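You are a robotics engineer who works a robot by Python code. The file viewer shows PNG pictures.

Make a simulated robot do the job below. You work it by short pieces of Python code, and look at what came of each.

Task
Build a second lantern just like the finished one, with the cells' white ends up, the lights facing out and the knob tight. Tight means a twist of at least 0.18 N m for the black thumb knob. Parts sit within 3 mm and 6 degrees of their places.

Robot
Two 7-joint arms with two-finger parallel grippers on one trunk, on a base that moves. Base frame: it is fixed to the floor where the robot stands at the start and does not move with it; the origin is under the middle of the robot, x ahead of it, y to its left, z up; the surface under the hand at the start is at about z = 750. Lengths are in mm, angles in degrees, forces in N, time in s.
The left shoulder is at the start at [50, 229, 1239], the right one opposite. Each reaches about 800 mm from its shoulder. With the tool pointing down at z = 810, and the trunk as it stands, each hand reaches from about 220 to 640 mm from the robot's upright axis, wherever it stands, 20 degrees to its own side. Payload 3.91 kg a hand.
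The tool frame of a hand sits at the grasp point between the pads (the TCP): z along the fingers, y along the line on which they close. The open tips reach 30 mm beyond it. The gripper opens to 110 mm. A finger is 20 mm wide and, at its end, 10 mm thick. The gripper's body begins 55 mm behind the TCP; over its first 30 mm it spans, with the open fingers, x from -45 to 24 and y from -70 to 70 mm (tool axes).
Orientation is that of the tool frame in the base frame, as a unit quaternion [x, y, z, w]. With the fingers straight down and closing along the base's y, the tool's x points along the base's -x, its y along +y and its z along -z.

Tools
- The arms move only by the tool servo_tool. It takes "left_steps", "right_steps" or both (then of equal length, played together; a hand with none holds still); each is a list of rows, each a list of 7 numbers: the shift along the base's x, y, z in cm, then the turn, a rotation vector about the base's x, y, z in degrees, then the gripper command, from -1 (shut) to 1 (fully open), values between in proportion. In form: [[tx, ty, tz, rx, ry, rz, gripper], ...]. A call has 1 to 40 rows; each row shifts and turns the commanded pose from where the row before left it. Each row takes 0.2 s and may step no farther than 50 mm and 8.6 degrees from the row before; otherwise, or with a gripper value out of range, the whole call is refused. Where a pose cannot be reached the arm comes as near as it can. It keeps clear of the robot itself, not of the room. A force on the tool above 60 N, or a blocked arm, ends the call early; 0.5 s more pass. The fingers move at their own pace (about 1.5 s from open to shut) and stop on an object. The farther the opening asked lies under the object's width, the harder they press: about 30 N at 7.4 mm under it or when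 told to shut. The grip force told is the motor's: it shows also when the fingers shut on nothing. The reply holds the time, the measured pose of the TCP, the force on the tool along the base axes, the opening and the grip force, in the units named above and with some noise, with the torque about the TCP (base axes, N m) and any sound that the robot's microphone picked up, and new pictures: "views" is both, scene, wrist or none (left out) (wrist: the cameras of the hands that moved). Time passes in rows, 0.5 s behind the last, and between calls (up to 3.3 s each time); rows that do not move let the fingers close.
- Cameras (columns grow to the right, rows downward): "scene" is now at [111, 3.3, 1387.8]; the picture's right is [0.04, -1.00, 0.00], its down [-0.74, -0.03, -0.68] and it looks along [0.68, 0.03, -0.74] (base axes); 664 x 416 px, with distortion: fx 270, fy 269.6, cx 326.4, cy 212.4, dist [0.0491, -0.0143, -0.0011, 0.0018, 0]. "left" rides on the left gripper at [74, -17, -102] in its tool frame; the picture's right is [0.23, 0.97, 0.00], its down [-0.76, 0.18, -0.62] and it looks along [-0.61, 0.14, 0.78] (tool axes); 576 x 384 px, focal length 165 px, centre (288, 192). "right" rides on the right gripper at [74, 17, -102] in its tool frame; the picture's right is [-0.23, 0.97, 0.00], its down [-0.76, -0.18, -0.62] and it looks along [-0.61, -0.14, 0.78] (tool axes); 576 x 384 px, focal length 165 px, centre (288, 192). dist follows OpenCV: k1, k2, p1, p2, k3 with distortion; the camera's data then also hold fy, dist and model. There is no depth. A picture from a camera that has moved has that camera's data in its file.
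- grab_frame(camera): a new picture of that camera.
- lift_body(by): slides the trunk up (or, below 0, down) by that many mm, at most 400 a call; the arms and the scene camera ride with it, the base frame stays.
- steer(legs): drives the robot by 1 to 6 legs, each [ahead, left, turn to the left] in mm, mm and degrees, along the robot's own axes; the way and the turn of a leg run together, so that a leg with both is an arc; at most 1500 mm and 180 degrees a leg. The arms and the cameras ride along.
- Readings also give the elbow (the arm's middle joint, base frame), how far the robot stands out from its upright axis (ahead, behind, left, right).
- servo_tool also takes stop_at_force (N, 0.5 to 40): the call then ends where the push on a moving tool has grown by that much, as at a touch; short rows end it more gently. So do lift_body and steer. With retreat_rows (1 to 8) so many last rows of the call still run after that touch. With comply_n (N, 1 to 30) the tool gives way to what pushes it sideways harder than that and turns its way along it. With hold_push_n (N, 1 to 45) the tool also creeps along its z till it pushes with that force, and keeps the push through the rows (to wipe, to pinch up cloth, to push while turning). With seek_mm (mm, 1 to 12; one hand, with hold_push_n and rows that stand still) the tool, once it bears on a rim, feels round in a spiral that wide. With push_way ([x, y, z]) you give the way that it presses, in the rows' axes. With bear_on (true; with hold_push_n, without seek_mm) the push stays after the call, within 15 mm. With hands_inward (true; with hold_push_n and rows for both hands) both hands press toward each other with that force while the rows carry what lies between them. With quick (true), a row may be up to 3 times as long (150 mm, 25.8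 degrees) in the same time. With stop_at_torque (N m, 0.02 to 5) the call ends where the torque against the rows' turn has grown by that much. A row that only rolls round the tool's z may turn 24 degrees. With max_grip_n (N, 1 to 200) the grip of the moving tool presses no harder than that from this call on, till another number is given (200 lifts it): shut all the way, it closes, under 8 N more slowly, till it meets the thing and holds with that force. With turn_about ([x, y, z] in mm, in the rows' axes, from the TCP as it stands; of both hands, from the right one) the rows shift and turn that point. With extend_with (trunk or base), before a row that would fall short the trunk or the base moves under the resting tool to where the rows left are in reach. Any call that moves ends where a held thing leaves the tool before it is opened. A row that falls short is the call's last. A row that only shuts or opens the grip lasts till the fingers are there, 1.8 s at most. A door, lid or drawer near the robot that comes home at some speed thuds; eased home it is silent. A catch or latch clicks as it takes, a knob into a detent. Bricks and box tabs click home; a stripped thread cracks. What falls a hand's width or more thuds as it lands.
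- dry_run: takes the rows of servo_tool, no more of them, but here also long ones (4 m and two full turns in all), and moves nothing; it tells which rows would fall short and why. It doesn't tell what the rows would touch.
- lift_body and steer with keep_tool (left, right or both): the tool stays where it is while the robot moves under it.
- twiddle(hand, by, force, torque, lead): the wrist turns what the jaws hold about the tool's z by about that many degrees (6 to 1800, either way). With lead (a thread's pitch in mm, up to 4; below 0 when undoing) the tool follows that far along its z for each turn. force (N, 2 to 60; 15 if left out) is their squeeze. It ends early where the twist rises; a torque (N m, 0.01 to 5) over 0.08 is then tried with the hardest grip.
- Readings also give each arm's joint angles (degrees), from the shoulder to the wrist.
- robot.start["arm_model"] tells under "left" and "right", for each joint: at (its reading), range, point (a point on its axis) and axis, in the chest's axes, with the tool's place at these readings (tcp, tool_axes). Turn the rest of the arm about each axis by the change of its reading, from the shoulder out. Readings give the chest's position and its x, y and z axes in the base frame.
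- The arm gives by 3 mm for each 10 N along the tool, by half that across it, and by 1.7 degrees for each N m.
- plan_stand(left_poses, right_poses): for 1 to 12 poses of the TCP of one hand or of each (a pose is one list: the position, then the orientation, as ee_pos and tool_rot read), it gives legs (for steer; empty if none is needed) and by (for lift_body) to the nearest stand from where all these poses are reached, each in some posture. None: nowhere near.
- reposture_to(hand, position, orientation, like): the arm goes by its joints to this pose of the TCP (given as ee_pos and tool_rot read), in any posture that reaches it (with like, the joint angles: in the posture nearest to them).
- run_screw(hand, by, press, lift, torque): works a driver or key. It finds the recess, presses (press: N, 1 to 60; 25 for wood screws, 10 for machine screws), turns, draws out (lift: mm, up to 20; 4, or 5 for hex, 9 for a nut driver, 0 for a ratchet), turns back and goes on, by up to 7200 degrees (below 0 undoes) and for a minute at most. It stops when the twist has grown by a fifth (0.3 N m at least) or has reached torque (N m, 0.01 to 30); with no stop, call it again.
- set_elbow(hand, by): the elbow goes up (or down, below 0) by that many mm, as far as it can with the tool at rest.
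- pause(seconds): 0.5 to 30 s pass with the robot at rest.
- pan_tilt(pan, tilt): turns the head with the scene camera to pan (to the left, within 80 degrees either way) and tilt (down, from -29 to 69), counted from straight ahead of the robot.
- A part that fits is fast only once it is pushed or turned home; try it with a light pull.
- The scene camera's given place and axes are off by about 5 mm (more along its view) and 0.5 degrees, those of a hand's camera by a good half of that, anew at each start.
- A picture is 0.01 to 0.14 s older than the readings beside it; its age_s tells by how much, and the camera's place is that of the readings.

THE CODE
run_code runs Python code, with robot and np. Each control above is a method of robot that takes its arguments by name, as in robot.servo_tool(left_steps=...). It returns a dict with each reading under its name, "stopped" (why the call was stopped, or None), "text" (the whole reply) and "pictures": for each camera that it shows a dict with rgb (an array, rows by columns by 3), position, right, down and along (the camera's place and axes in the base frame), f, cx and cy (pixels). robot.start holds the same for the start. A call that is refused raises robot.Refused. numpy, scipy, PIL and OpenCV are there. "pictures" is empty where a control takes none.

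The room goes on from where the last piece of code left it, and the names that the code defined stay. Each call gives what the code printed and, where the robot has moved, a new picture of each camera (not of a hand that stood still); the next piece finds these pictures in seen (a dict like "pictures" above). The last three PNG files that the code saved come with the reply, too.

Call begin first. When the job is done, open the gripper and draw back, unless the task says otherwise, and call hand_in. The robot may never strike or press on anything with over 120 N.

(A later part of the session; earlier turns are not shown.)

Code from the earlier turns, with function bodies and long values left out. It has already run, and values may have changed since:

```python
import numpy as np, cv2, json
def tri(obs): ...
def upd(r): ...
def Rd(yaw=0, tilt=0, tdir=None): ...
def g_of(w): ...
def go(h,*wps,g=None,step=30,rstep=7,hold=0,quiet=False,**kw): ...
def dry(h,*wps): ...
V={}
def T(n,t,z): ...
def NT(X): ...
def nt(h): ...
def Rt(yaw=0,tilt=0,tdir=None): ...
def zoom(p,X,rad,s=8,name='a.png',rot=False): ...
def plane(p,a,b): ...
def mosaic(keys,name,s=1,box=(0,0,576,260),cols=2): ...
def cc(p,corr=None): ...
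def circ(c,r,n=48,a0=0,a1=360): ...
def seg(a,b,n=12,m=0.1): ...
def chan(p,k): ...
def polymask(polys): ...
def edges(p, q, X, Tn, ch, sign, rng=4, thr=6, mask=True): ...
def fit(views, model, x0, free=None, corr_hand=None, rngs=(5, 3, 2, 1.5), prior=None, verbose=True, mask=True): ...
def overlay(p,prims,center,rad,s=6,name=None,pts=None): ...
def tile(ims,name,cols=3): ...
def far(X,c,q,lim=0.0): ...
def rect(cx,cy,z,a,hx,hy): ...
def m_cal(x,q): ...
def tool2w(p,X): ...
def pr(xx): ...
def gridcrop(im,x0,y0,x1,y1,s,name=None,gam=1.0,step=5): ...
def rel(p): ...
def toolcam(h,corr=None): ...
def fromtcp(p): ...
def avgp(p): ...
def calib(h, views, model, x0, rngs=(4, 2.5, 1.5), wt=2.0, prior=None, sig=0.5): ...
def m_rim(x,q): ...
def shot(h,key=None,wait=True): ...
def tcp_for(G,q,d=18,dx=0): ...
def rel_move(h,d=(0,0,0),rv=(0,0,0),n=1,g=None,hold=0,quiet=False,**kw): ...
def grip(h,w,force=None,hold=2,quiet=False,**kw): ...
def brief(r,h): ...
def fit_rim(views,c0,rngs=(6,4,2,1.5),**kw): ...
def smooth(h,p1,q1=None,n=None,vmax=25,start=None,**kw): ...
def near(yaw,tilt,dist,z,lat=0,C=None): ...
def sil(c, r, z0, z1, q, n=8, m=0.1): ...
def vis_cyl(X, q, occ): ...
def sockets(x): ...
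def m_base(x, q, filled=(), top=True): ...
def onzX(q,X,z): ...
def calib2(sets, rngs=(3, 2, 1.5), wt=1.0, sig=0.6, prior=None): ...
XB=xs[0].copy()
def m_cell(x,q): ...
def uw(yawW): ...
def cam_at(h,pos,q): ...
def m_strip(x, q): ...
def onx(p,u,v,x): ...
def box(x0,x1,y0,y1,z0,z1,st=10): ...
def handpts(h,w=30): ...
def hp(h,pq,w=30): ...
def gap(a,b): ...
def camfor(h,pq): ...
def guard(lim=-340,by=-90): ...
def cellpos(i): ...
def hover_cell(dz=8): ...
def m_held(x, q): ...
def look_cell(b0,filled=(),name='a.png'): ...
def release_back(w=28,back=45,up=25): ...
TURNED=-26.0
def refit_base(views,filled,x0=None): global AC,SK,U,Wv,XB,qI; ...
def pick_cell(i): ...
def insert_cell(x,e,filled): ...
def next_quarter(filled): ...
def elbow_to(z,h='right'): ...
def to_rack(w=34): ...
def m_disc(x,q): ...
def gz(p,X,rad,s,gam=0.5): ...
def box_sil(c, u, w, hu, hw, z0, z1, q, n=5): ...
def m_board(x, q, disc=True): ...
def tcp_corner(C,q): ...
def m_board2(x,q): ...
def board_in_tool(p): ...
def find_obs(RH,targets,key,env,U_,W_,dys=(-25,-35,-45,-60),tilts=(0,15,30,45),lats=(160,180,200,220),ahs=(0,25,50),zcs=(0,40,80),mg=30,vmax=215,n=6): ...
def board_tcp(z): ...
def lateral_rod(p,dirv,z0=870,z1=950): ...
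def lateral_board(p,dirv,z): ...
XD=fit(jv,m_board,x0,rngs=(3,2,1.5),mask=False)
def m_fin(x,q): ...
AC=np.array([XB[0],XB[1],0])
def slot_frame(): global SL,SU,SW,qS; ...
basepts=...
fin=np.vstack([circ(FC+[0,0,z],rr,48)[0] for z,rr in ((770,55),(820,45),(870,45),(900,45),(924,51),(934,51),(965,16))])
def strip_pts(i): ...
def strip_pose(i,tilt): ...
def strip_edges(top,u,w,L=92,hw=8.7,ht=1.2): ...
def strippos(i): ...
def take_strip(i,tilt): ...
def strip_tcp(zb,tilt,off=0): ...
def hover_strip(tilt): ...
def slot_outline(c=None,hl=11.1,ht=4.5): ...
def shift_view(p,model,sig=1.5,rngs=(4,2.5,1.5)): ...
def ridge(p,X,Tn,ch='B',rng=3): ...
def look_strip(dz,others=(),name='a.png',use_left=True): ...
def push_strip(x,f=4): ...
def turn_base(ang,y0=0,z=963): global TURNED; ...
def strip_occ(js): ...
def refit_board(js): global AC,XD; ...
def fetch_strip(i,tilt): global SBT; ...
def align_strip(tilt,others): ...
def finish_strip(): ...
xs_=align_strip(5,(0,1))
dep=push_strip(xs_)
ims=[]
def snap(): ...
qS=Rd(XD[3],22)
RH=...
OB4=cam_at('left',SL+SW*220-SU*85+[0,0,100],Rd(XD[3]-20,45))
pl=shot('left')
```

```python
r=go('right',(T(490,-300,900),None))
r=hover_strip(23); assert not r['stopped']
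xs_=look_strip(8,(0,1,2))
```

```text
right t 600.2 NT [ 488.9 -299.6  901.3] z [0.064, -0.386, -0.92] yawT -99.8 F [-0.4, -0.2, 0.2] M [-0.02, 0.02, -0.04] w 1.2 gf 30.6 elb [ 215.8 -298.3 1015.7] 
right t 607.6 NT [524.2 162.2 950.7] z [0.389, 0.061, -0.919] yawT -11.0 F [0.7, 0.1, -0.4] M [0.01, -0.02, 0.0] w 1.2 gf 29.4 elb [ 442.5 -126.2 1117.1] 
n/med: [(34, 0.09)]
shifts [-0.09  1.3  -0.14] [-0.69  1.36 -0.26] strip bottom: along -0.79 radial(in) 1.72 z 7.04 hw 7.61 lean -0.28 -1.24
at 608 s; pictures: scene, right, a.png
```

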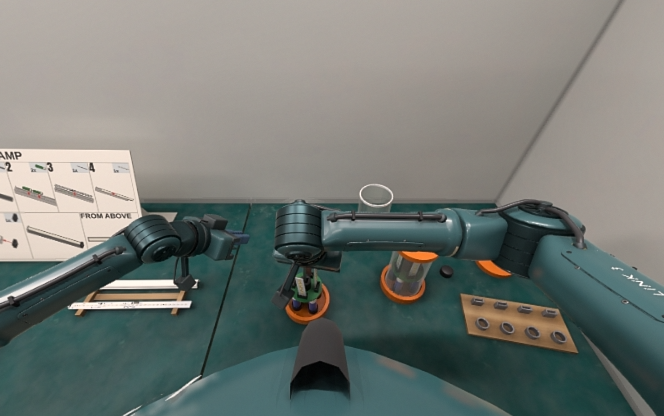

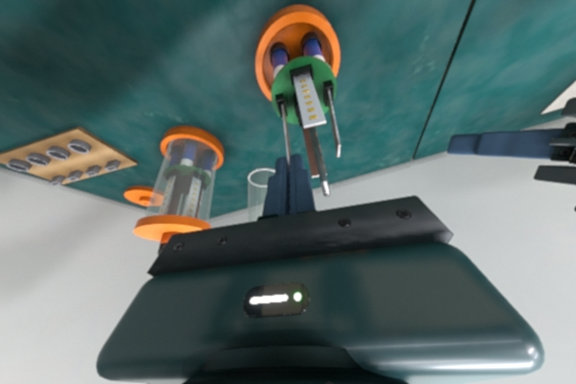

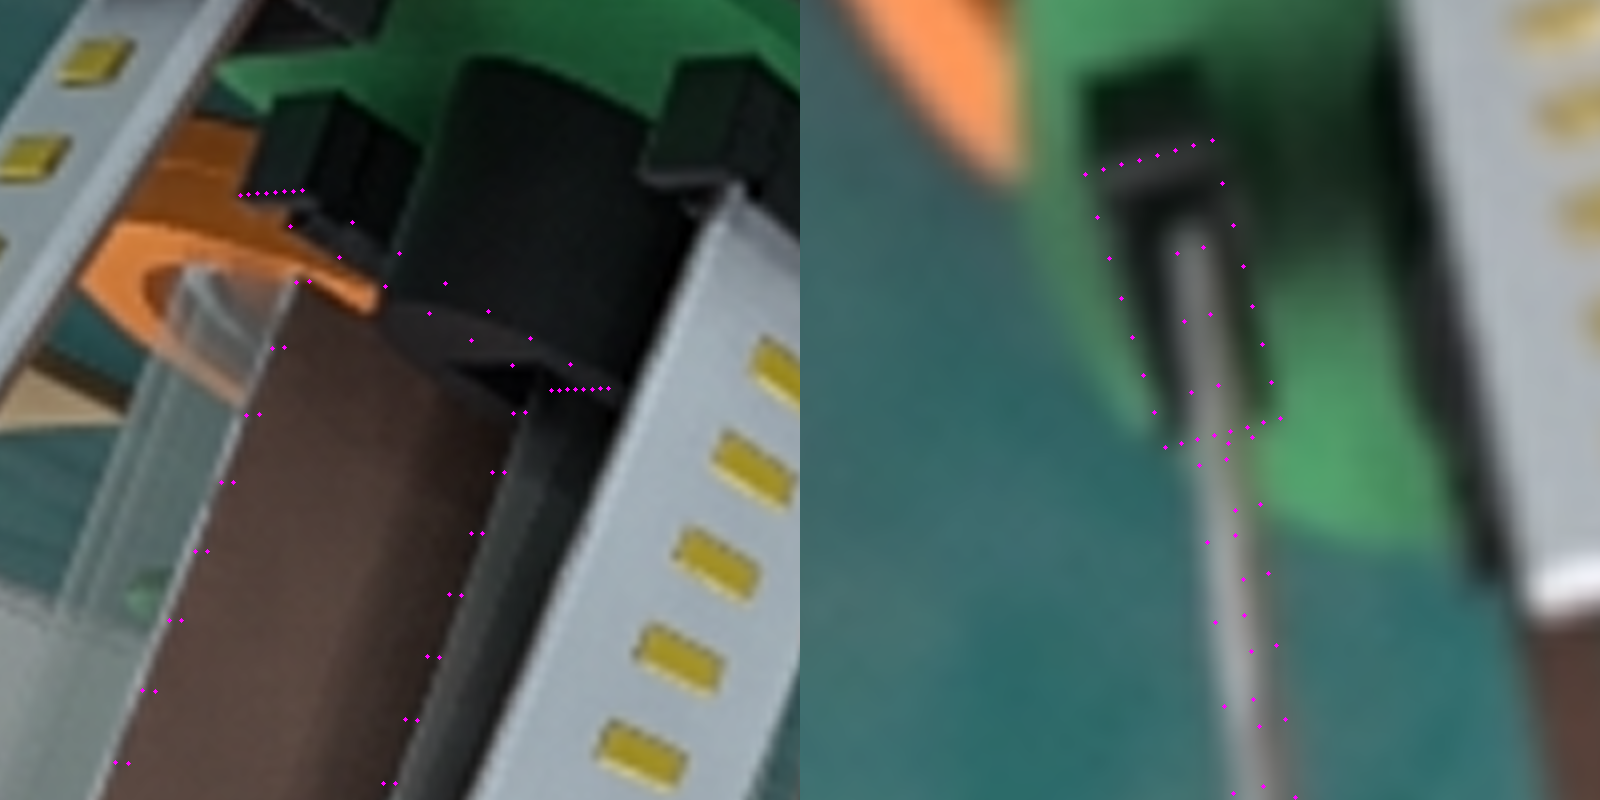

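```python
x=xs_
r=rel_move('right',-SU*x[0]*0.8-SW*x[1]*0.8+[0,0,4-x[2]],n=3,hold=1,quiet=True)
xs_=look_strip(4,(0,1,2),'c.png'); assert abs(xs_[0])<2 and abs(xs_[1])<1.6
dep=push_strip(xs_); assert dep>8
r=rel_move('right',(0,0,-6),n=10,stop_at_force=9)
r=grip('right',5,hold=2); r=grip('right',8,hold=2)
r=rel_move('right',(0,0,32),n=6,stop_at_force=3,quiet=True); assert not r['stopped']
r=rel_move('right',(0,0,45),n=3)
```

```text
n/med: [(34, 0.05)]
shifts [-0.03  1.24 -0.2 ] [ 0.24  0.72 -0.59] strip bottom: along 0.09 radial(in) 0.45 z 2.87 hw 7.22 lean 0.21 -1.28
right t 614.0 NT [524.3 158.8 933. ] z [0.389, 0.061, -0.919] yawT -11.0 F [-0.1, 0.5, 1.3] M [-0.02, -0.01, 0.01] w 1.2 gf 30.1 elb [ 441.1 -128.6 1108.3] STOP stopped in row 19 (right hand): the force on the tool changed by as much as was asked; the commanded pose now lies on the row's line, as far along as the tool got
right t 614.5 NT [524.4 158.8 933. ] z [0.389, 0.061, -0.919] yawT -11.0 F [-1.3, -0.1, 1.4] M [-0.02, 0.01, 0.0] w 1.2 gf 30.2 elb [ 441.1 -128.6 1108.3] 
depth in slot 12.034068626388034
right t 616.9 NT [524.5 160.5 932.7] z [0.389, 0.061, -0.919] yawT -11.0 F [-0.2, 0.5, 1.0] M [0.01, 0.05, -0.02] w 1.2 gf 30.6 elb [ 441.  -128.  1107.1] STOP stopped in row 9 (right hand): the force on the tool changed by as much as was asked; the commanded pose now lies on the row's line, as far along as the tool got
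right t 617.6 NT [526.3 158.7 930.5] z [0.389, 0.061, -0.919] yawT -11.0 F [-0.4, 0.9, 0.2] M [-0.04, -0.01, 0.02] w 4.3 gf 0.1 elb [ 437.8 -128.9 1105.9] 
right t 618.4 NT [526.3 158.7 930.6] z [0.389, 0.061, -0.919] yawT -11.0 F [0.0, 0.5, -0.4] M [-0.01, 0.02, 0.02] w 7.1 gf 0.1 elb [ 437.8 -128.9 1105.9] 
right t 621.2 NT [ 523.8  160.4 1008.6] z [0.389, 0.061, -0.919] yawT -11.0 F [0.4, 0.1, -0.2] M [0.01, 0.02, -0.01] w 7.1 gf 0.0 elb [ 454.2 -125.4 1145.7]
at 621 s; pictures: scene, right, c.png, b.png
```

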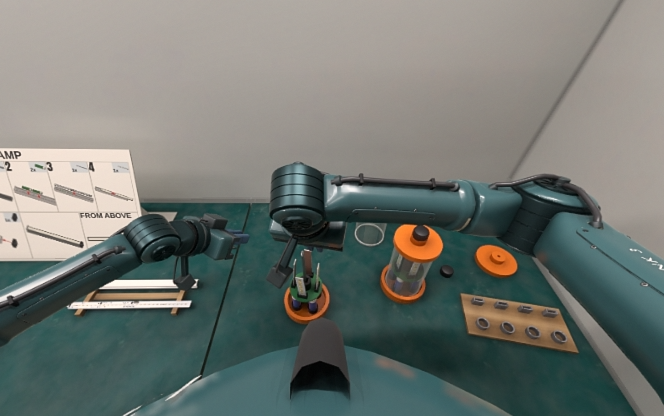

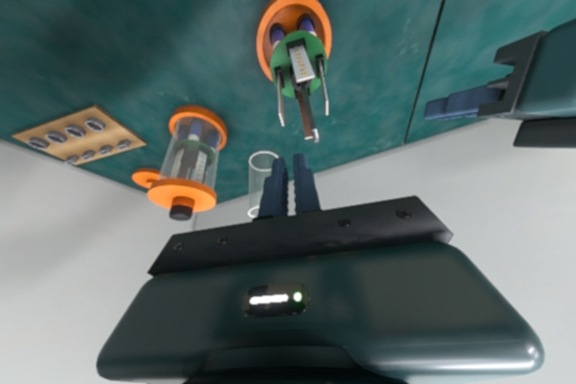

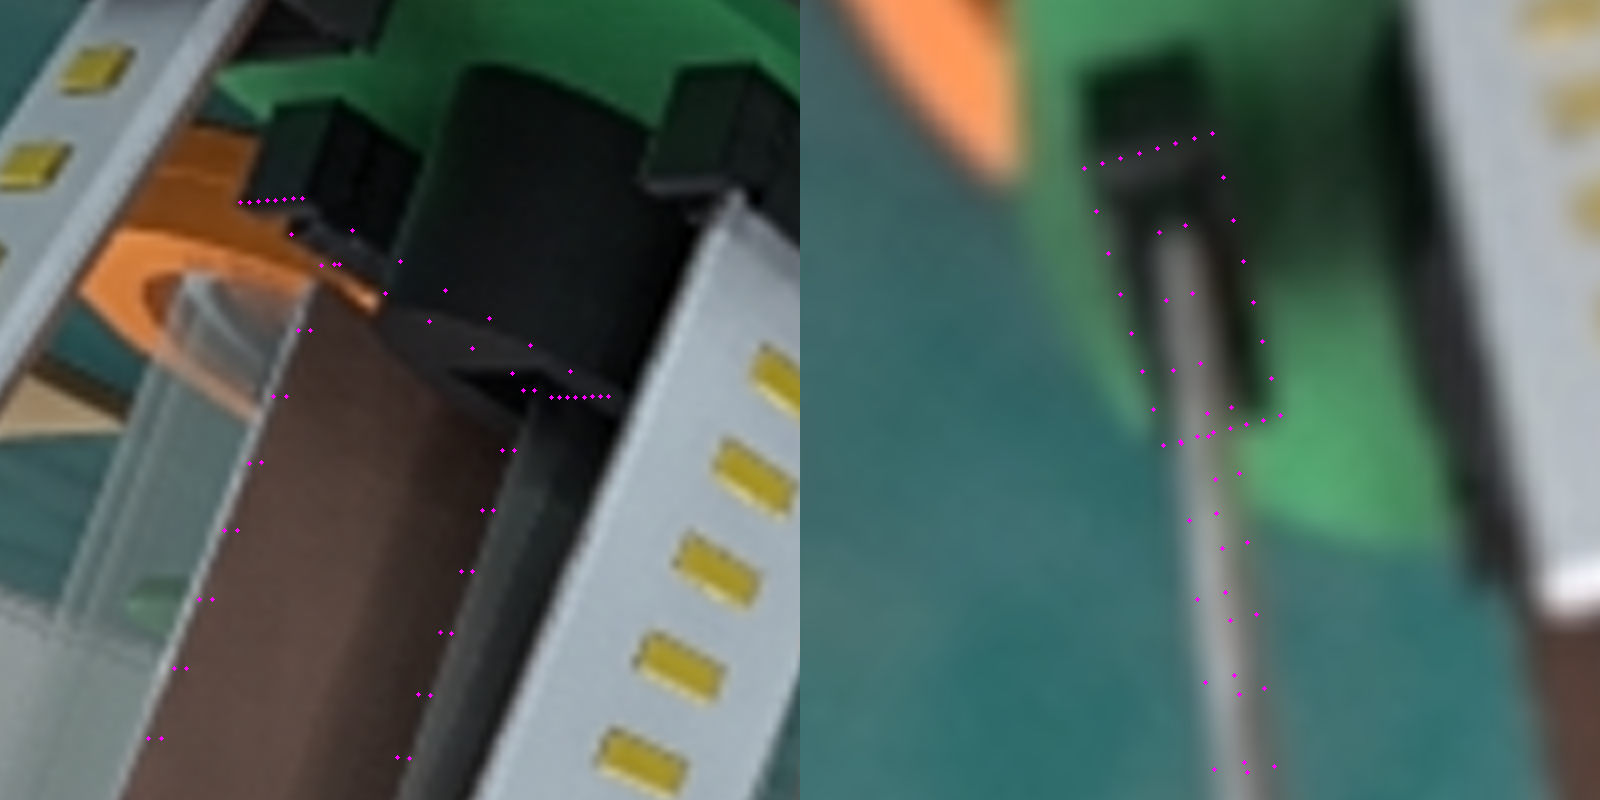

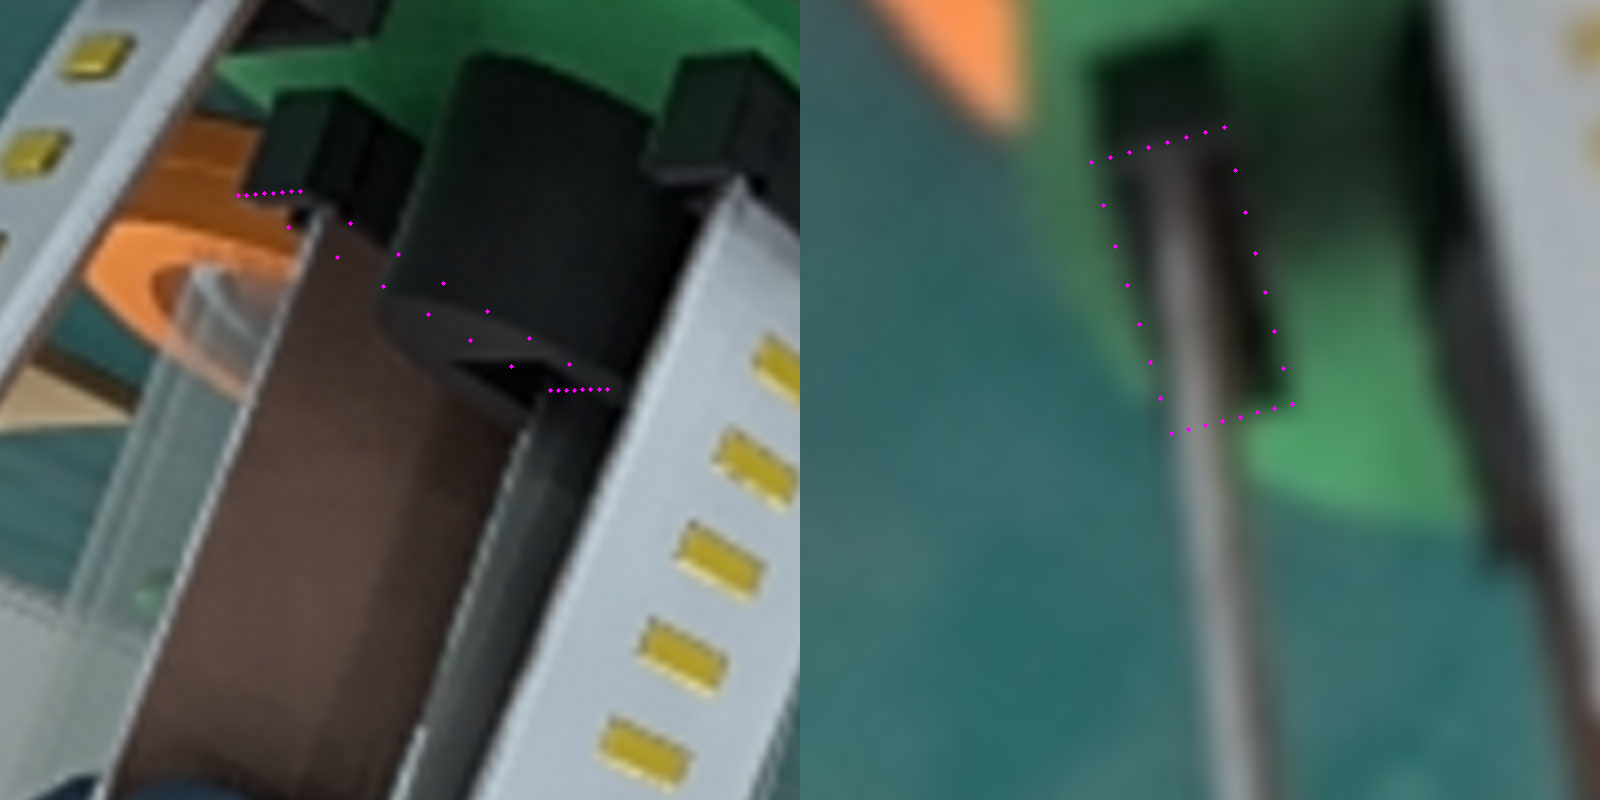

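```python
r=go('right',(T(470,110,1015),Rt(0,20)),(T(420,20,960),Rt(-5,22)),(T(420,-50,950),Rt(-10,22)),g=1); elbow_to(1010)
WL=[near(-56,45,110,935,C=AC),near(-11,45,85,930,C=AC),near(-56,45,85,930,C=AC),near(-101,45,85,930,C=AC),near(-101,10,50,1010,C=AC),near(-11,10,50,1010,C=AC)]
dry('left',*WL)
def tour(tag,WL):
    for i,w in enumerate(WL):
        r=go('left',w,g=1,quiet=True); assert not r['stopped']
        shot('left',tag+str(i))
tour('Y',WL)
tile([gz(V['Y%d'%i],AC+[0,0,875],60,6,0.7) for i in (1,3,4,5)],'a.png',2)
```

```text
right t 623.7 NT [422.1 -48.7 947.9] z [0.376, 0.05, -0.925] yawT -10.0 F [0.0, 0.1, 0.3] M [0.02, -0.01, 0.02] w 109.9 gf 0.2 elb [ 332.4 -334.3 1154.2] 
elbow [ 229.3 -281.9 1003.7] None
every row is in reach
at 640 s; pictures: scene, right, left, a.png
```

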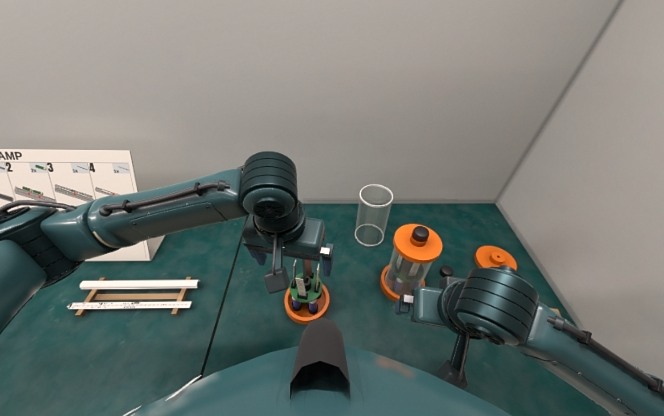

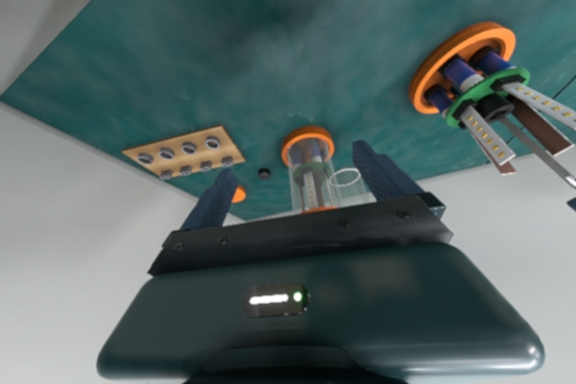

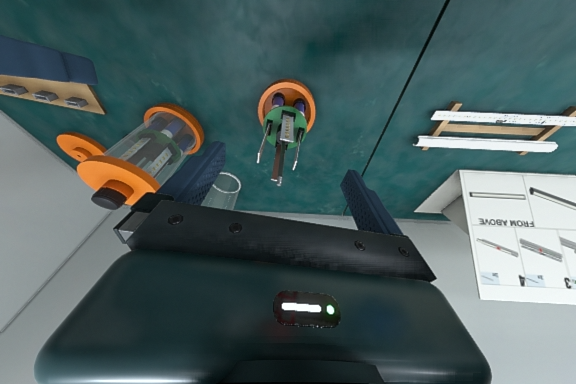

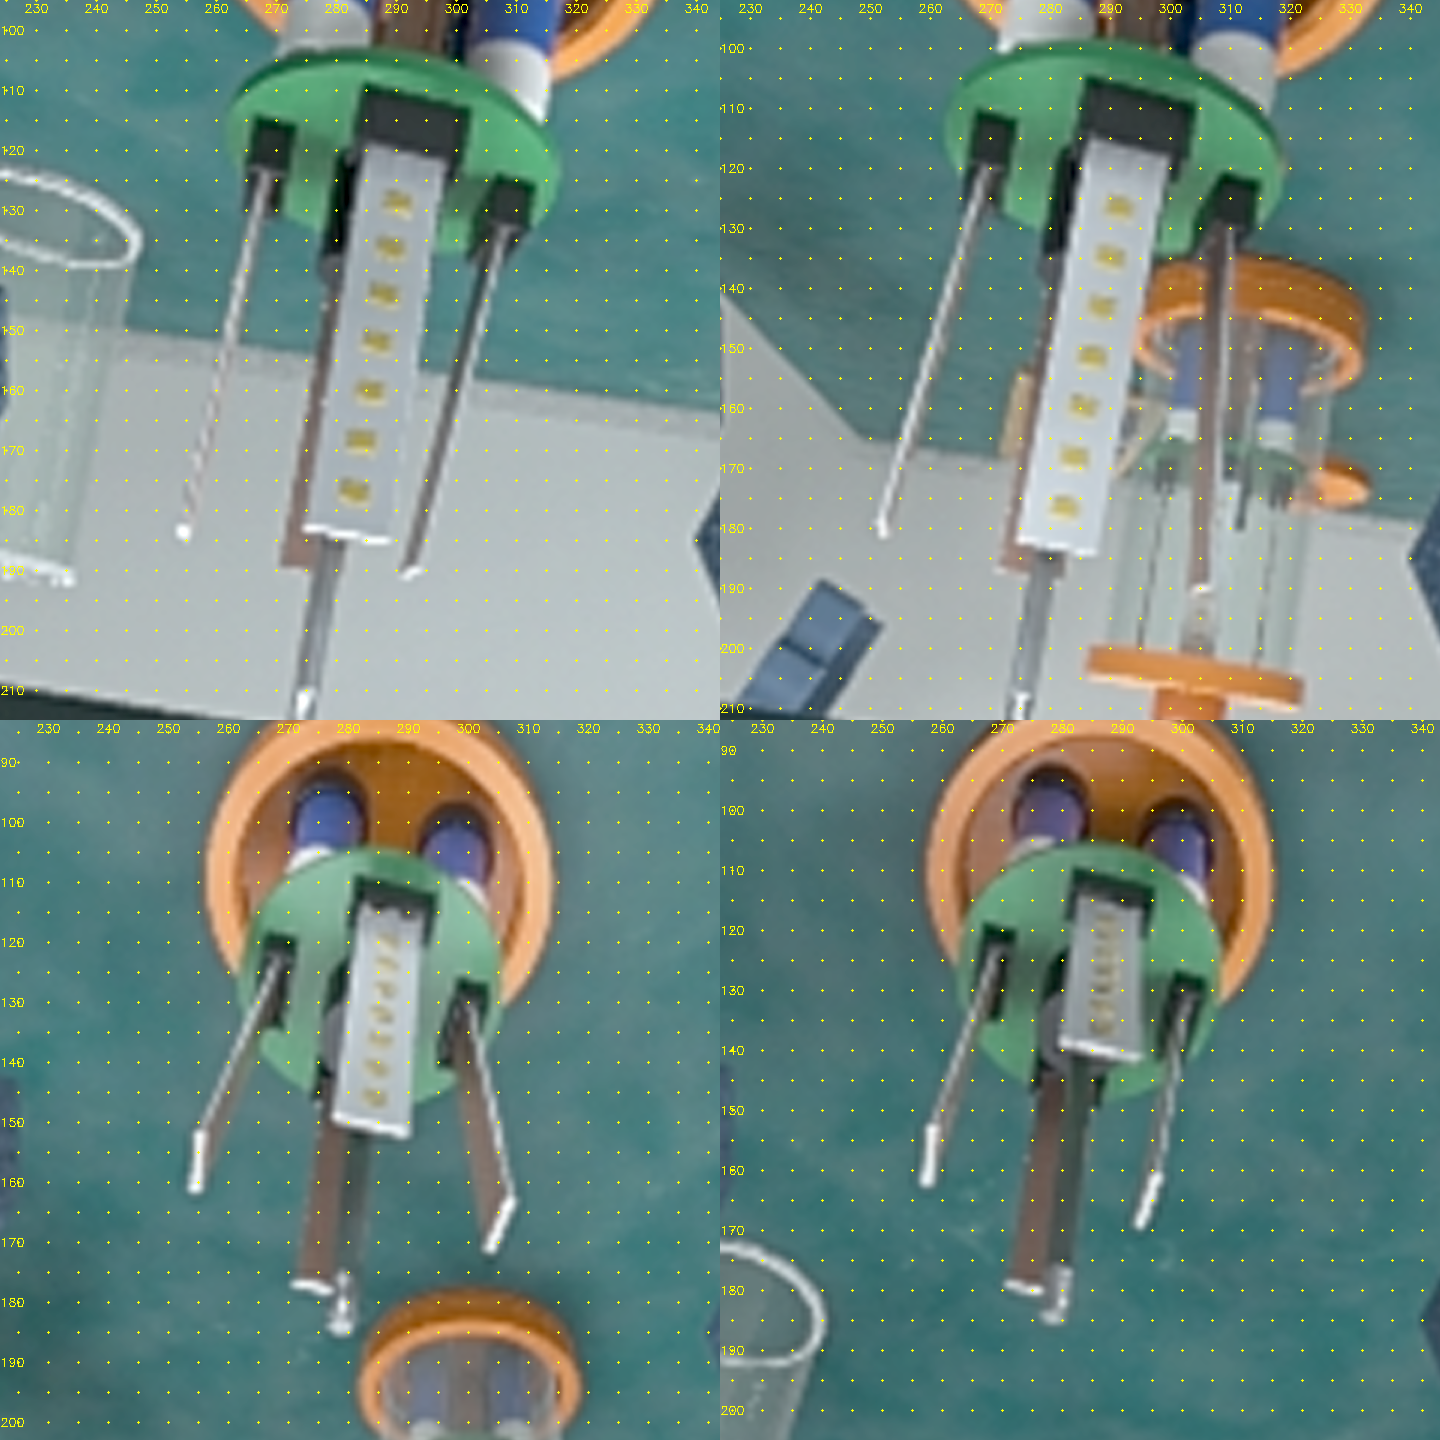

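```python
yv=[V['Y%d'%i] for i in range(6)]
occ=strip_occ((0,1,2,3))
def bm4(x,q): return [m[:5]+((m[5] if len(m)>5 else True)&vis_cyl(m[0],q,occ),) for m in m_board(x,q)]
XD=fit(yv,bm4,XD,free=[0,1,2,3],rngs=(3,2,1.5),mask=False); print(XD[:4]); AC=np.array([XD[0],XD[1],0]); slot_frame()
XB=fit(yv,lambda x,q:m_base(x,q,(0,1,2,3),False)[:4],XB,free=[0,1],rngs=(4,2,1.5),mask=False); print(XB[:3])
Ys=[cc(shift_view(p,lambda q:bm4(XD,q))[0]) for p in yv]
obs={3:[(1,254.7,183.3),(5,258,157.5)],1:[(1,292.3,190.3),(5,294.5,165),(3,281.2,183.2),(4,283.8,150.7)],2:[(1,281.8,184),(5,286.5,140),(3,252,180),(4,255,156.5)],0:[(3,303.3,190),(4,305.5,167)]}
for j,o in obs.items():
    X,e=tri([(Ys[i],u,v) for i,u,v in o]); u,w=uw(XD[3]+90*j); d=X-AC
    print(j,'radial-27 %.1f tangential %.1f z %.1f'%(d@u-27,d@w,X[2]),e,'lean deg %.1f'%np.degrees(np.hypot(d@u-27,d@w)/90))
def m_tube(x,q):
    out=[]
    for z in (x[2],x[3]):
        c=[x[0],x[1],z]; X,Tn=circ(c,x[4],48); out.append((X,Tn,'R',1,10,far(X,c,q,0) if z==x[3] else ~far(X,c,q,0)))
        X,Tn=circ(c,x[5],48); out.append((X,Tn,'R',-1,10,far(X,c,q,0) if z==x[2] else ~far(X,c,q,0)))
    return out
tk=['R3','P1','P2','H0r','H0l','E6','E1']
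XT=fit([V[k] for k in tk],m_tube,[726,255,751,921,43.5,39.5],rngs=(8,5,3,2)); print(XT,NT([XT[0],XT[1],0]))
tile([overlay(V[k],m_tube(XT,cc(V[k])),[XT[0],XT[1],850],100,4) for k in ('P1','E6')],'a.png',2)
```

```text
n/med: [(82, 0.21), (96, 0.18), (79, 0.25), (93, 0.23), (93, 0.27), (98, 0.3)]
[451.27 347.12 830.46   6.71]
n/med: [(83, 0.36), (87, 0.28), (83, 0.25), (85, 0.72), (86, 0.16), (83, 0.51)]
[451.38 347.27  52.6 ]
3 radial-27 3.7 tangential 0.4 z 919.6 [0.1, 0.1] lean deg 2.4
1 radial-27 -8.0 tangential 0.0 z 919.8 [0.2, 0.4, 0.2, 0.4] lean deg 5.1
2 radial-27 7.7 tangential 0.1 z 919.7 [0.3, 0.2, 0.2, 0.1] lean deg 4.9
0 radial-27 6.7 tangential 0.4 z 920.2 [1.3, 1.3] lean deg 4.3
n/med: [(96, 0.18), (81, 0.24), (69, 0.63), (96, 0.18), (64, 0.25), (80, 0.98), (47, 0.51)]
[719.03 247.28 751.91 917.74  44.39  40.73] [760.3   5.    0. ]
at 640 s; pictures: a.png
```

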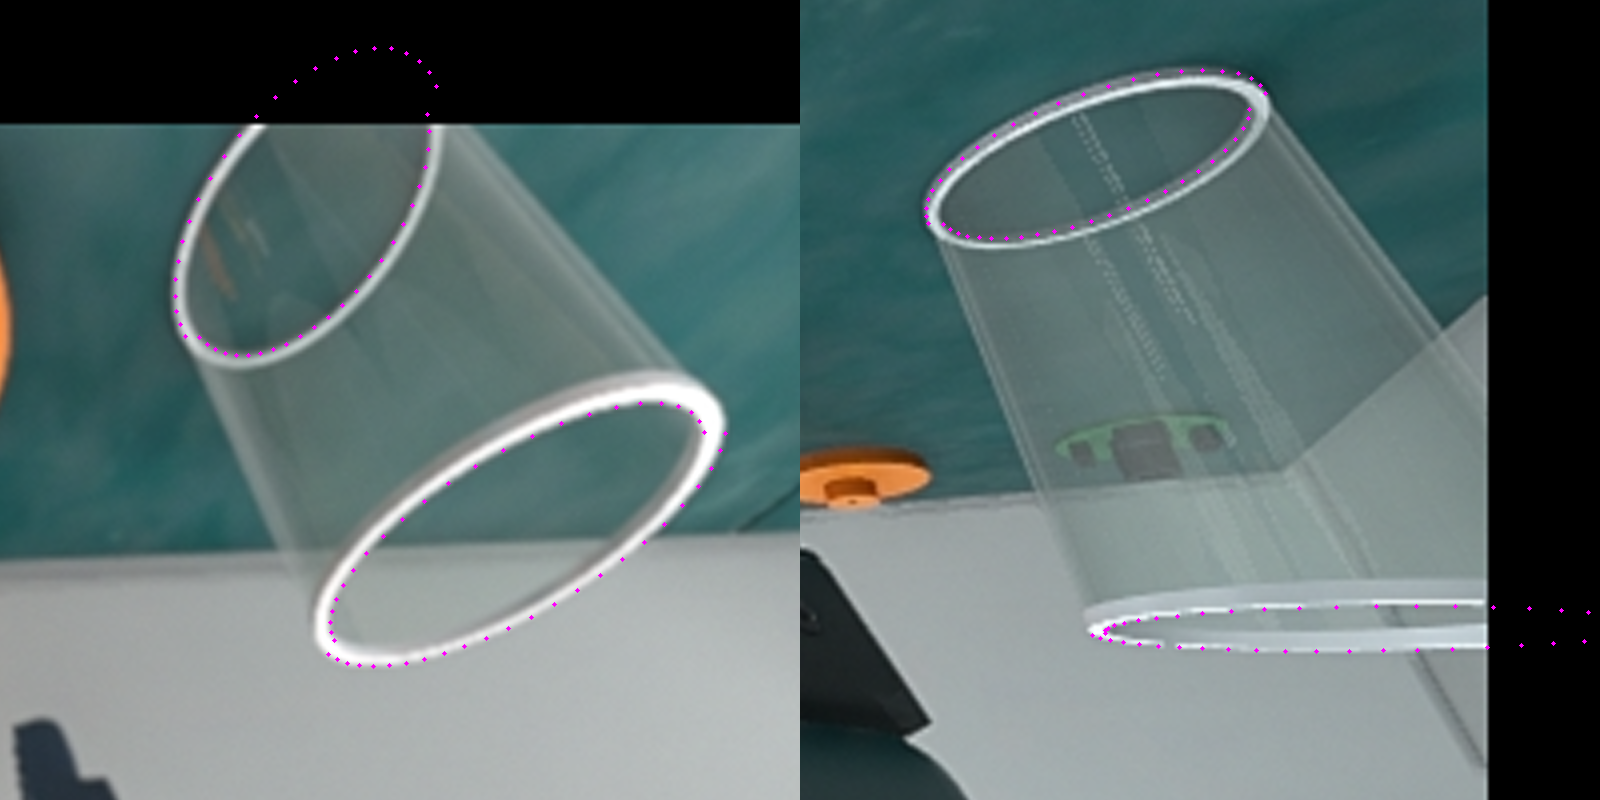

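```python
pa=shot('left','Z0')
r=upd(robot.pause(seconds=30))
pb=shot('left','Z1',wait=False)
a=gz(pa,AC+[0,0,885],40,9,0.7); b=gz(pb,AC+[0,0,885],40,9,0.7)
tile([a,b],'a.png',2)
def blob(p,u,v,r=6):
    im=p['rgb'].astype(float).min(2)[v-r:v+r+1,u-r:u+r+1]; w=np.clip(im-140,0,None); yy,xx=np.mgrid[-r:r+1,-r:r+1]
    return np.round([u+(w*xx).sum()/w.sum(),v+(w*yy).sum()/w.sum()],2)
for p in (V['Y5'],pa,pb): print(blob(p,258,158),blob(p,294,165),blob(p,286,140,7))
```

```text
[257.97 157.33] [294.44 164.68] [285.55 139.68]
[257.97 157.16] [294.42 164.56] [286.3  139.76]
[257.96 157.4 ] [294.43 164.69] [285.98 139.7 ]
at 670 s; pictures: scene, a.png
```

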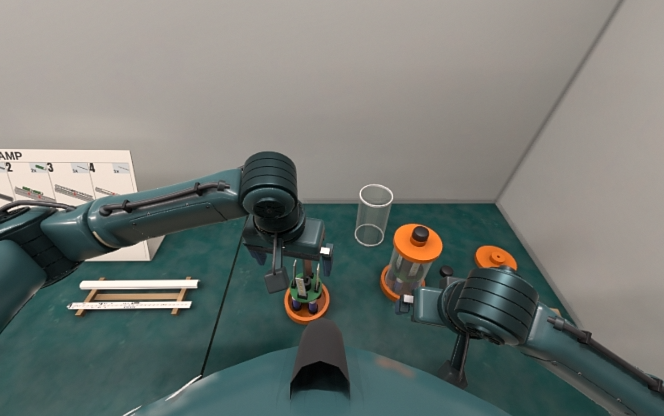

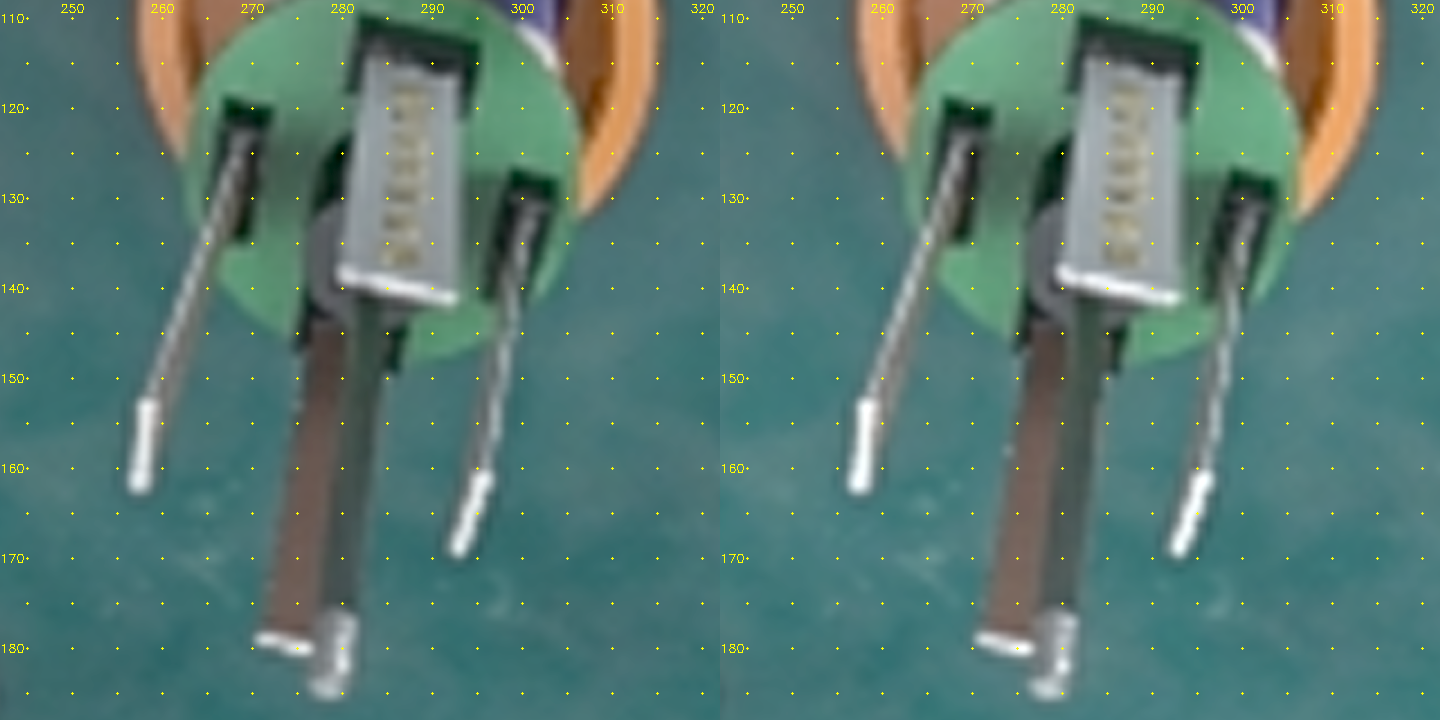

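```python
r=go('left',(T(470,260,1060),Rt(-15,15)),(T(480,440,1100),Rt(-20,30)),g=-0.8)
r=go('right',(T(450,40,1030),Rt(-10,25)),g=g_of(22)); nt('right')
r=upd(robot.steer(legs=[[18,-48,0]])); print(r['stopped'],NT(r['chest position']),r['robot x, y, heading']); nt('right'); nt('left')
A1=T(757,-165,0); print('distance from the first place',np.linalg.norm(A1[:2]-[800.3,101]))
qa,qb=Rt(-12,25),Rt(14.5,25)
Gr=np.array([0,0,944.])
W=[(tcp_for(AC+Gr,qa,16)+[0,0,55],qa),(tcp_for(AC+Gr,qa,16),qa),(tcp_for(AC+Gr,qa,16)+[0,0,235],qa),(tcp_for(A1+Gr,qb,16)+[0,0,235],qb),(tcp_for(A1+Gr,qb,16),qb)]
dry('right',*W)
print('lowest finger',hp('right',W[1],22)[:,2].min(),'gap fin',gap(hp('right',W[-1],22),fin))
```

```text
left t 672.9 NT [ 480.   439.3 1100.1] z [0.5, -0.004, -0.866] yawT -19.5 F [0.5, 0.4, -0.6] M [-0.01, -0.01, 0.0] w 11.6 gf 0.0 elb [ 178.5  680.1 1238.2] 
right t 674.5 NT [ 449.2   39.6 1031.2] z [0.418, 0.064, -0.906] yawT -10.1 F [-0.7, 0.0, -0.1] M [-0.01, 0.02, 0.02] w 21.5 gf 0.0 elb [ 407.8 -231.6 1110.3] 
right NT tcp [ 449.2   39.6 1031.2] elbow [ 407.8 -231.6 1110.3] J [63.0, 30.9, -73.2, 138.3, 49.9, -115.6, 102.0]
None [ 127.5   95.5 1235.1] [89.4, 133.1, 18.6]
right NT tcp [ 466.3   -5.  1031. ] elbow [ 424.4 -275.  1112.9] J [62.9, 31.0, -73.2, 138.3, 49.8, -115.5, 101.9]
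left NT tcp [ 497.9  391.9 1101.9] elbow [ 193.6  636.7 1237.3] J [64.9, 90.4, -57.3, 138.9, 80.3, -68.9, 31.6]
distance from the first place 34.153448462298655
every row is in reach
lowest finger 927.0855083640799 gap fin 79.14246610428253
at 676 s; pictures: scene, right, left
```

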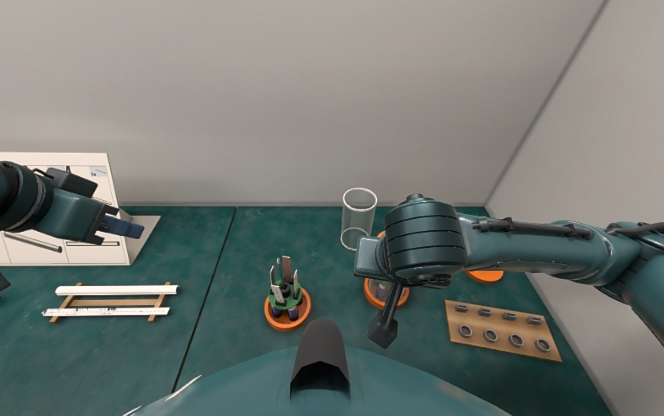

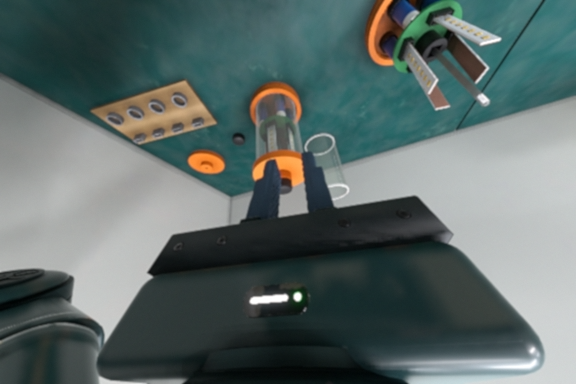

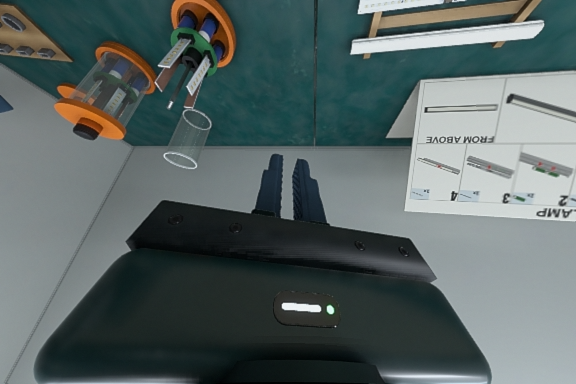

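```python
r=go('right',(T(490,120,1030),qa),W[0],step=25,hold=1); assert not r['stopped']
p=shot('right'); x=fit([p],bm4,XD,free=[0,1],rngs=(4,2.5,1.5),mask=False); print(x[:2]-XD[:2]); assert np.linalg.norm(x[:2]-XD[:2])<3
r=go('right',W[1],step=8,hold=1,stop_at_force=3); assert not r['stopped']
p=shot('right','U0')
r=grip('right',0,force=200,hold=1); assert 4<r['right_grip_width']<7
r=rel_move('right',(0,0,12),n=8,hold=3)
p=shot('right','U1')
tile([gridcrop(V[k]['rgb'],220,20,340,220,4,step=10) for k in ['U0','U1']],'a.png',2)
```

```text
right t 678.4 NT [ 532.3  187.1 1012.7] z [0.423, 0.047, -0.905] yawT -11.7 F [0.1, -0.2, 0.8] M [0.04, -0.02, 0.01] w 21.5 gf 0.1 elb [ 484.2  -92.4 1203.2] 
n/med: [(87, 0.21)]
[-0.79  0.62]
right t 681.4 NT [531.5 185.1 959.4] z [0.418, 0.052, -0.907] yawT -11.9 F [-0.4, 0.3, -0.7] M [0.05, 0.01, -0.02] w 21.5 gf 0.1 elb [ 476.8  -98.3 1171.3] 
right t 683.0 NT [532.1 187.2 960.4] z [0.416, 0.05, -0.908] yawT -11.9 F [-0.1, 1.8, 0.4] M [0.0, 0.03, 0.01] w 5.3 gf 30.0 elb [ 477.2  -95.  1172.5] 
right t 685.2 NT [532.5 184.8 970.4] z [0.414, 0.048, -0.909] yawT -11.9 F [-0.2, 0.9, -9.8] M [0.0, 0.09, -0.02] w 5.3 gf 29.5 elb [ 479.4  -95.3 1179.6]
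at 686 s; pictures: scene, right, a.png
```

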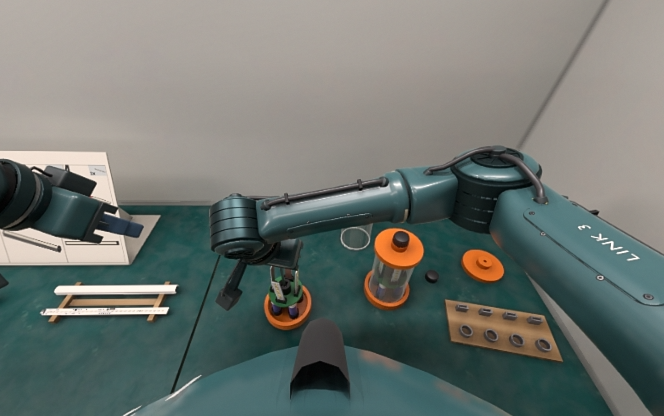

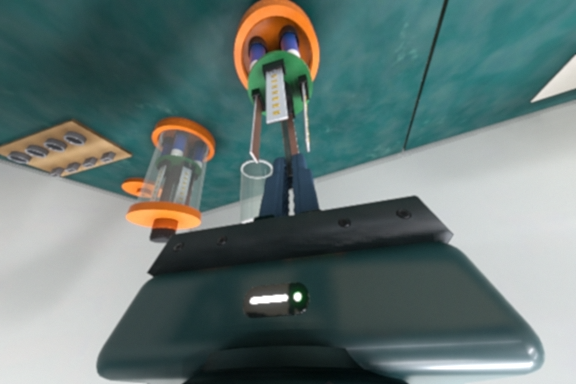

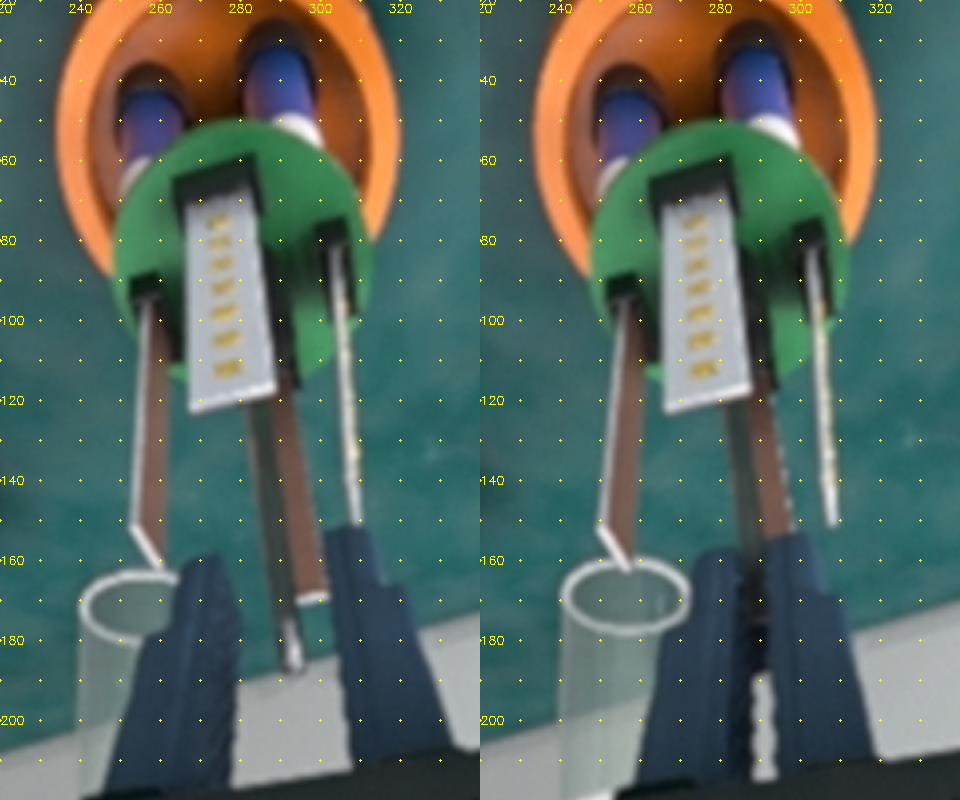

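```python
r=smooth('right',W[2][0]+[0,0,5],qa,vmax=20); assert not r['stopped']; nt('right')
r=smooth('right',W[3][0]+[0,0,5],qb,vmax=22); assert not r['stopped']; nt('right')
p=shot('right','U2')
r=smooth('right',W[4][0]+[0,0,120],qb,vmax=20); assert not r['stopped']; nt('right')
assert NT(r['right_elbow'])[1]>-350
r=smooth('right',W[4][0]+[0,0,15],qb,vmax=15); nt('right')
p=shot('right','U3')
tile([gridcrop(V[k]['rgb'],220,20,340,220,4,step=10) for k in ['U2','U3']],'a.png',2)
```

```text
right t 689.5 NT [ 529.9  186.5 1198.6] z [0.421, 0.052, -0.905] yawT -12.3 F [0.0, 0.5, -11.1] M [0.02, 0.12, -0.02] w 5.3 gf 30.3 elb [ 462.7  -96.  1351.2] 
right NT tcp [ 529.9  186.5 1198.6] elbow [ 462.7  -96.  1351.2] J [112.1, -3.1, -85.7, 91.5, 87.9, -99.4, 105.8]
right t 696.6 NT [ 752.9 -167.  1200.4] z [0.35, 0.229, -0.909] yawT 14.7 F [-0.5, 0.4, -9.9] M [-0.04, 0.06, 0.01] w 5.3 gf 30.1 elb [ 418.  -319.2 1288.9] 
right NT tcp [ 752.9 -167.  1200.4] elbow [ 418.  -319.2 1288.9] J [102.6, 41.1, -84.6, 71.9, 87.6, -82.2, 16.8]
right t 699.5 NT [ 747.9 -166.4 1077. ] z [0.357, 0.231, -0.905] yawT 14.6 F [0.7, 0.1, -9.6] M [-0.01, -0.01, 0.0] w 5.3 gf 29.9 elb [ 408.2 -337.3 1240.3] 
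right NT tcp [ 747.9 -166.4 1077. ] elbow [ 408.2 -337.3 1240.3] J [90.0, 45.2, -87.8, 79.6, 80.4, -68.7, 21.5]
right t 702.0 NT [ 750.  -165.1  973.3] z [0.355, 0.226, -0.907] yawT 14.1 F [0.0, 0.4, -10.7] M [-0.02, 0.07, 0.0] w 5.3 gf 30.6 elb [ 415.7 -330.2 1194. ] 
right NT tcp [ 750.  -165.1  973.3] elbow [ 415.7 -330.2 1194. ] J [79.9, 43.2, -90.6, 76.3, 74.8, -57.7, 23.0]
at 703 s; pictures: scene, right, a.png
```

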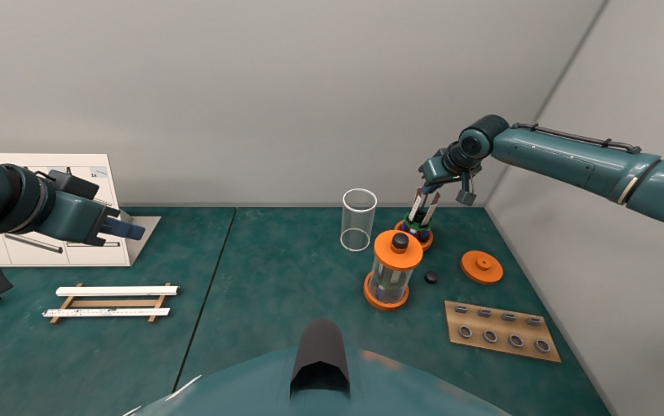

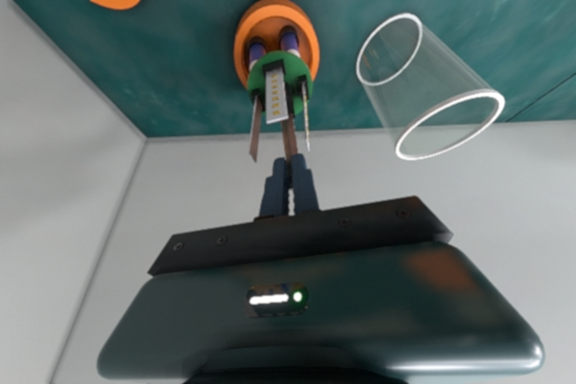

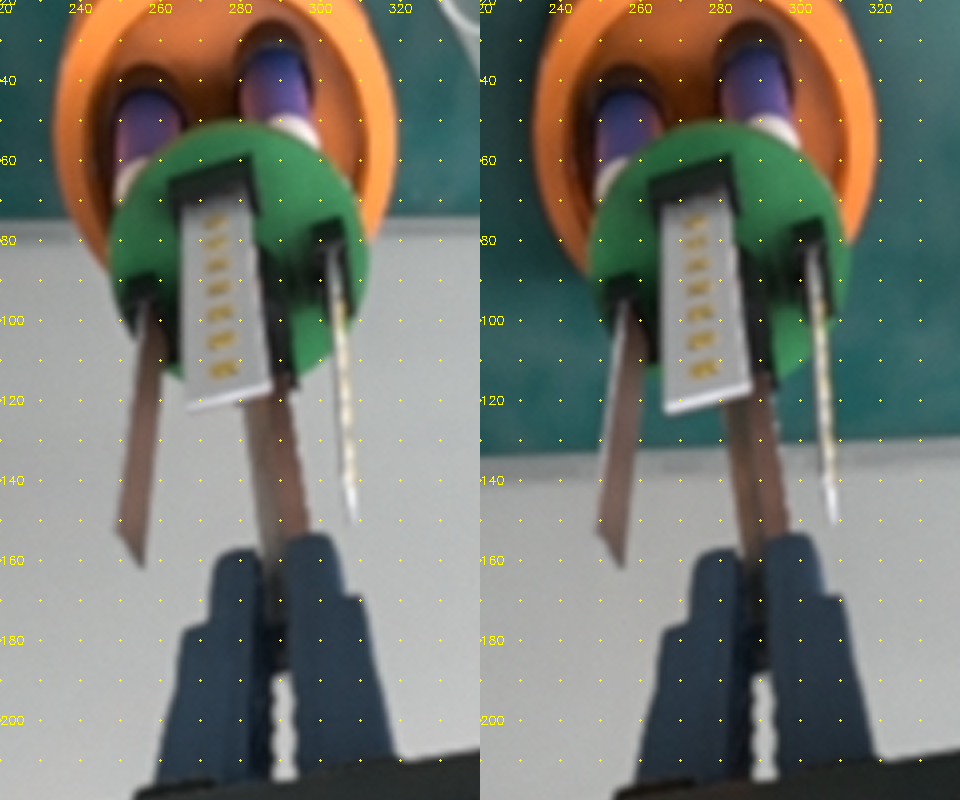

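```python
r=rel_move('right',(0,0,-10),n=8,hold=1)
for i in range(6):
    r=rel_move('right',(0,0,-1.6),n=3,hold=3,quiet=True); print(r['right_ee_pos'],r['right_ft_force'])
    if r['right_ft_force'][2]>-3: break
r=grip('right',22,hold=2)
r=rel_move('right',(0,0,55),n=5)
TURNED+=26.5
XD[:2]=A1[:2]; XD[3]=6.7+26.3; AC=np.array([XD[0],XD[1],0])
p=shot('right','W0'); occ=strip_occ((0,1,2,3)); XD=fit([p],bm4,XD,free=[0,1,3],rngs=(6,4,2.5,1.5),mask=False); print(XD[:4],NT(XD[:3])); AC=np.array([XD[0],XD[1],0])
overlay(p,bm4(XD,cc(p)),AC+[0,0,860],60,7,'a.png')
dry('right',(AC+[0,0,1010],Rd(XD[3],0)),(AC+[0,0,935],Rd(XD[3],0)),(AC+[0,0,1010],Rd(XD[3],0)),(AC+[0,0,1010],Rd(XD[3]+90,0)),(AC+[0,0,935],Rd(XD[3]+90,0)))
```

```text
right t 704.4 NT [ 750.7 -166.4  965.1] z [0.358, 0.229, -0.905] yawT 14.1 F [0.4, -0.8, -9.9] M [0.0, 0.02, -0.01] w 5.3 gf 29.9 elb [ 414.1 -333.3 1195.1] 
[765.6, 81.8, 962.6] [0.9, -0.2, -9.4]
[766.0, 81.1, 961.6] [0.6, 0.5, -10.9]
[764.5, 80.5, 960.3] [0.1, -0.4, -10.4]
[764.2, 83.4, 961.3] [-0.3, -0.9, -8.5]
[764.8, 81.4, 960.1] [1.3, 0.2, -2.5]
right t 713.3 NT [ 750.8 -167.3  960.3] z [0.36, 0.229, -0.904] yawT 14.0 F [-0.1, 0.3, -0.4] M [0.02, 0.02, 0.0] w 21.6 gf 0.1 elb [ 413.4 -329.5 1191.8] 
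right t 714.8 NT [ 751.  -167.7 1012.1] z [0.36, 0.229, -0.904] yawT 14.0 F [-0.7, 0.1, -0.1] M [0.01, -0.02, 0.0] w 21.6 gf 0.0 elb [ 415.4 -333.3 1214. ] 
n/med: [(73, 0.19)]
[770.14  84.06 830.46  32.86] [ 756.7 -166.   830.5]
every row is in reach
at 715 s; pictures: scene, right, a.png
```

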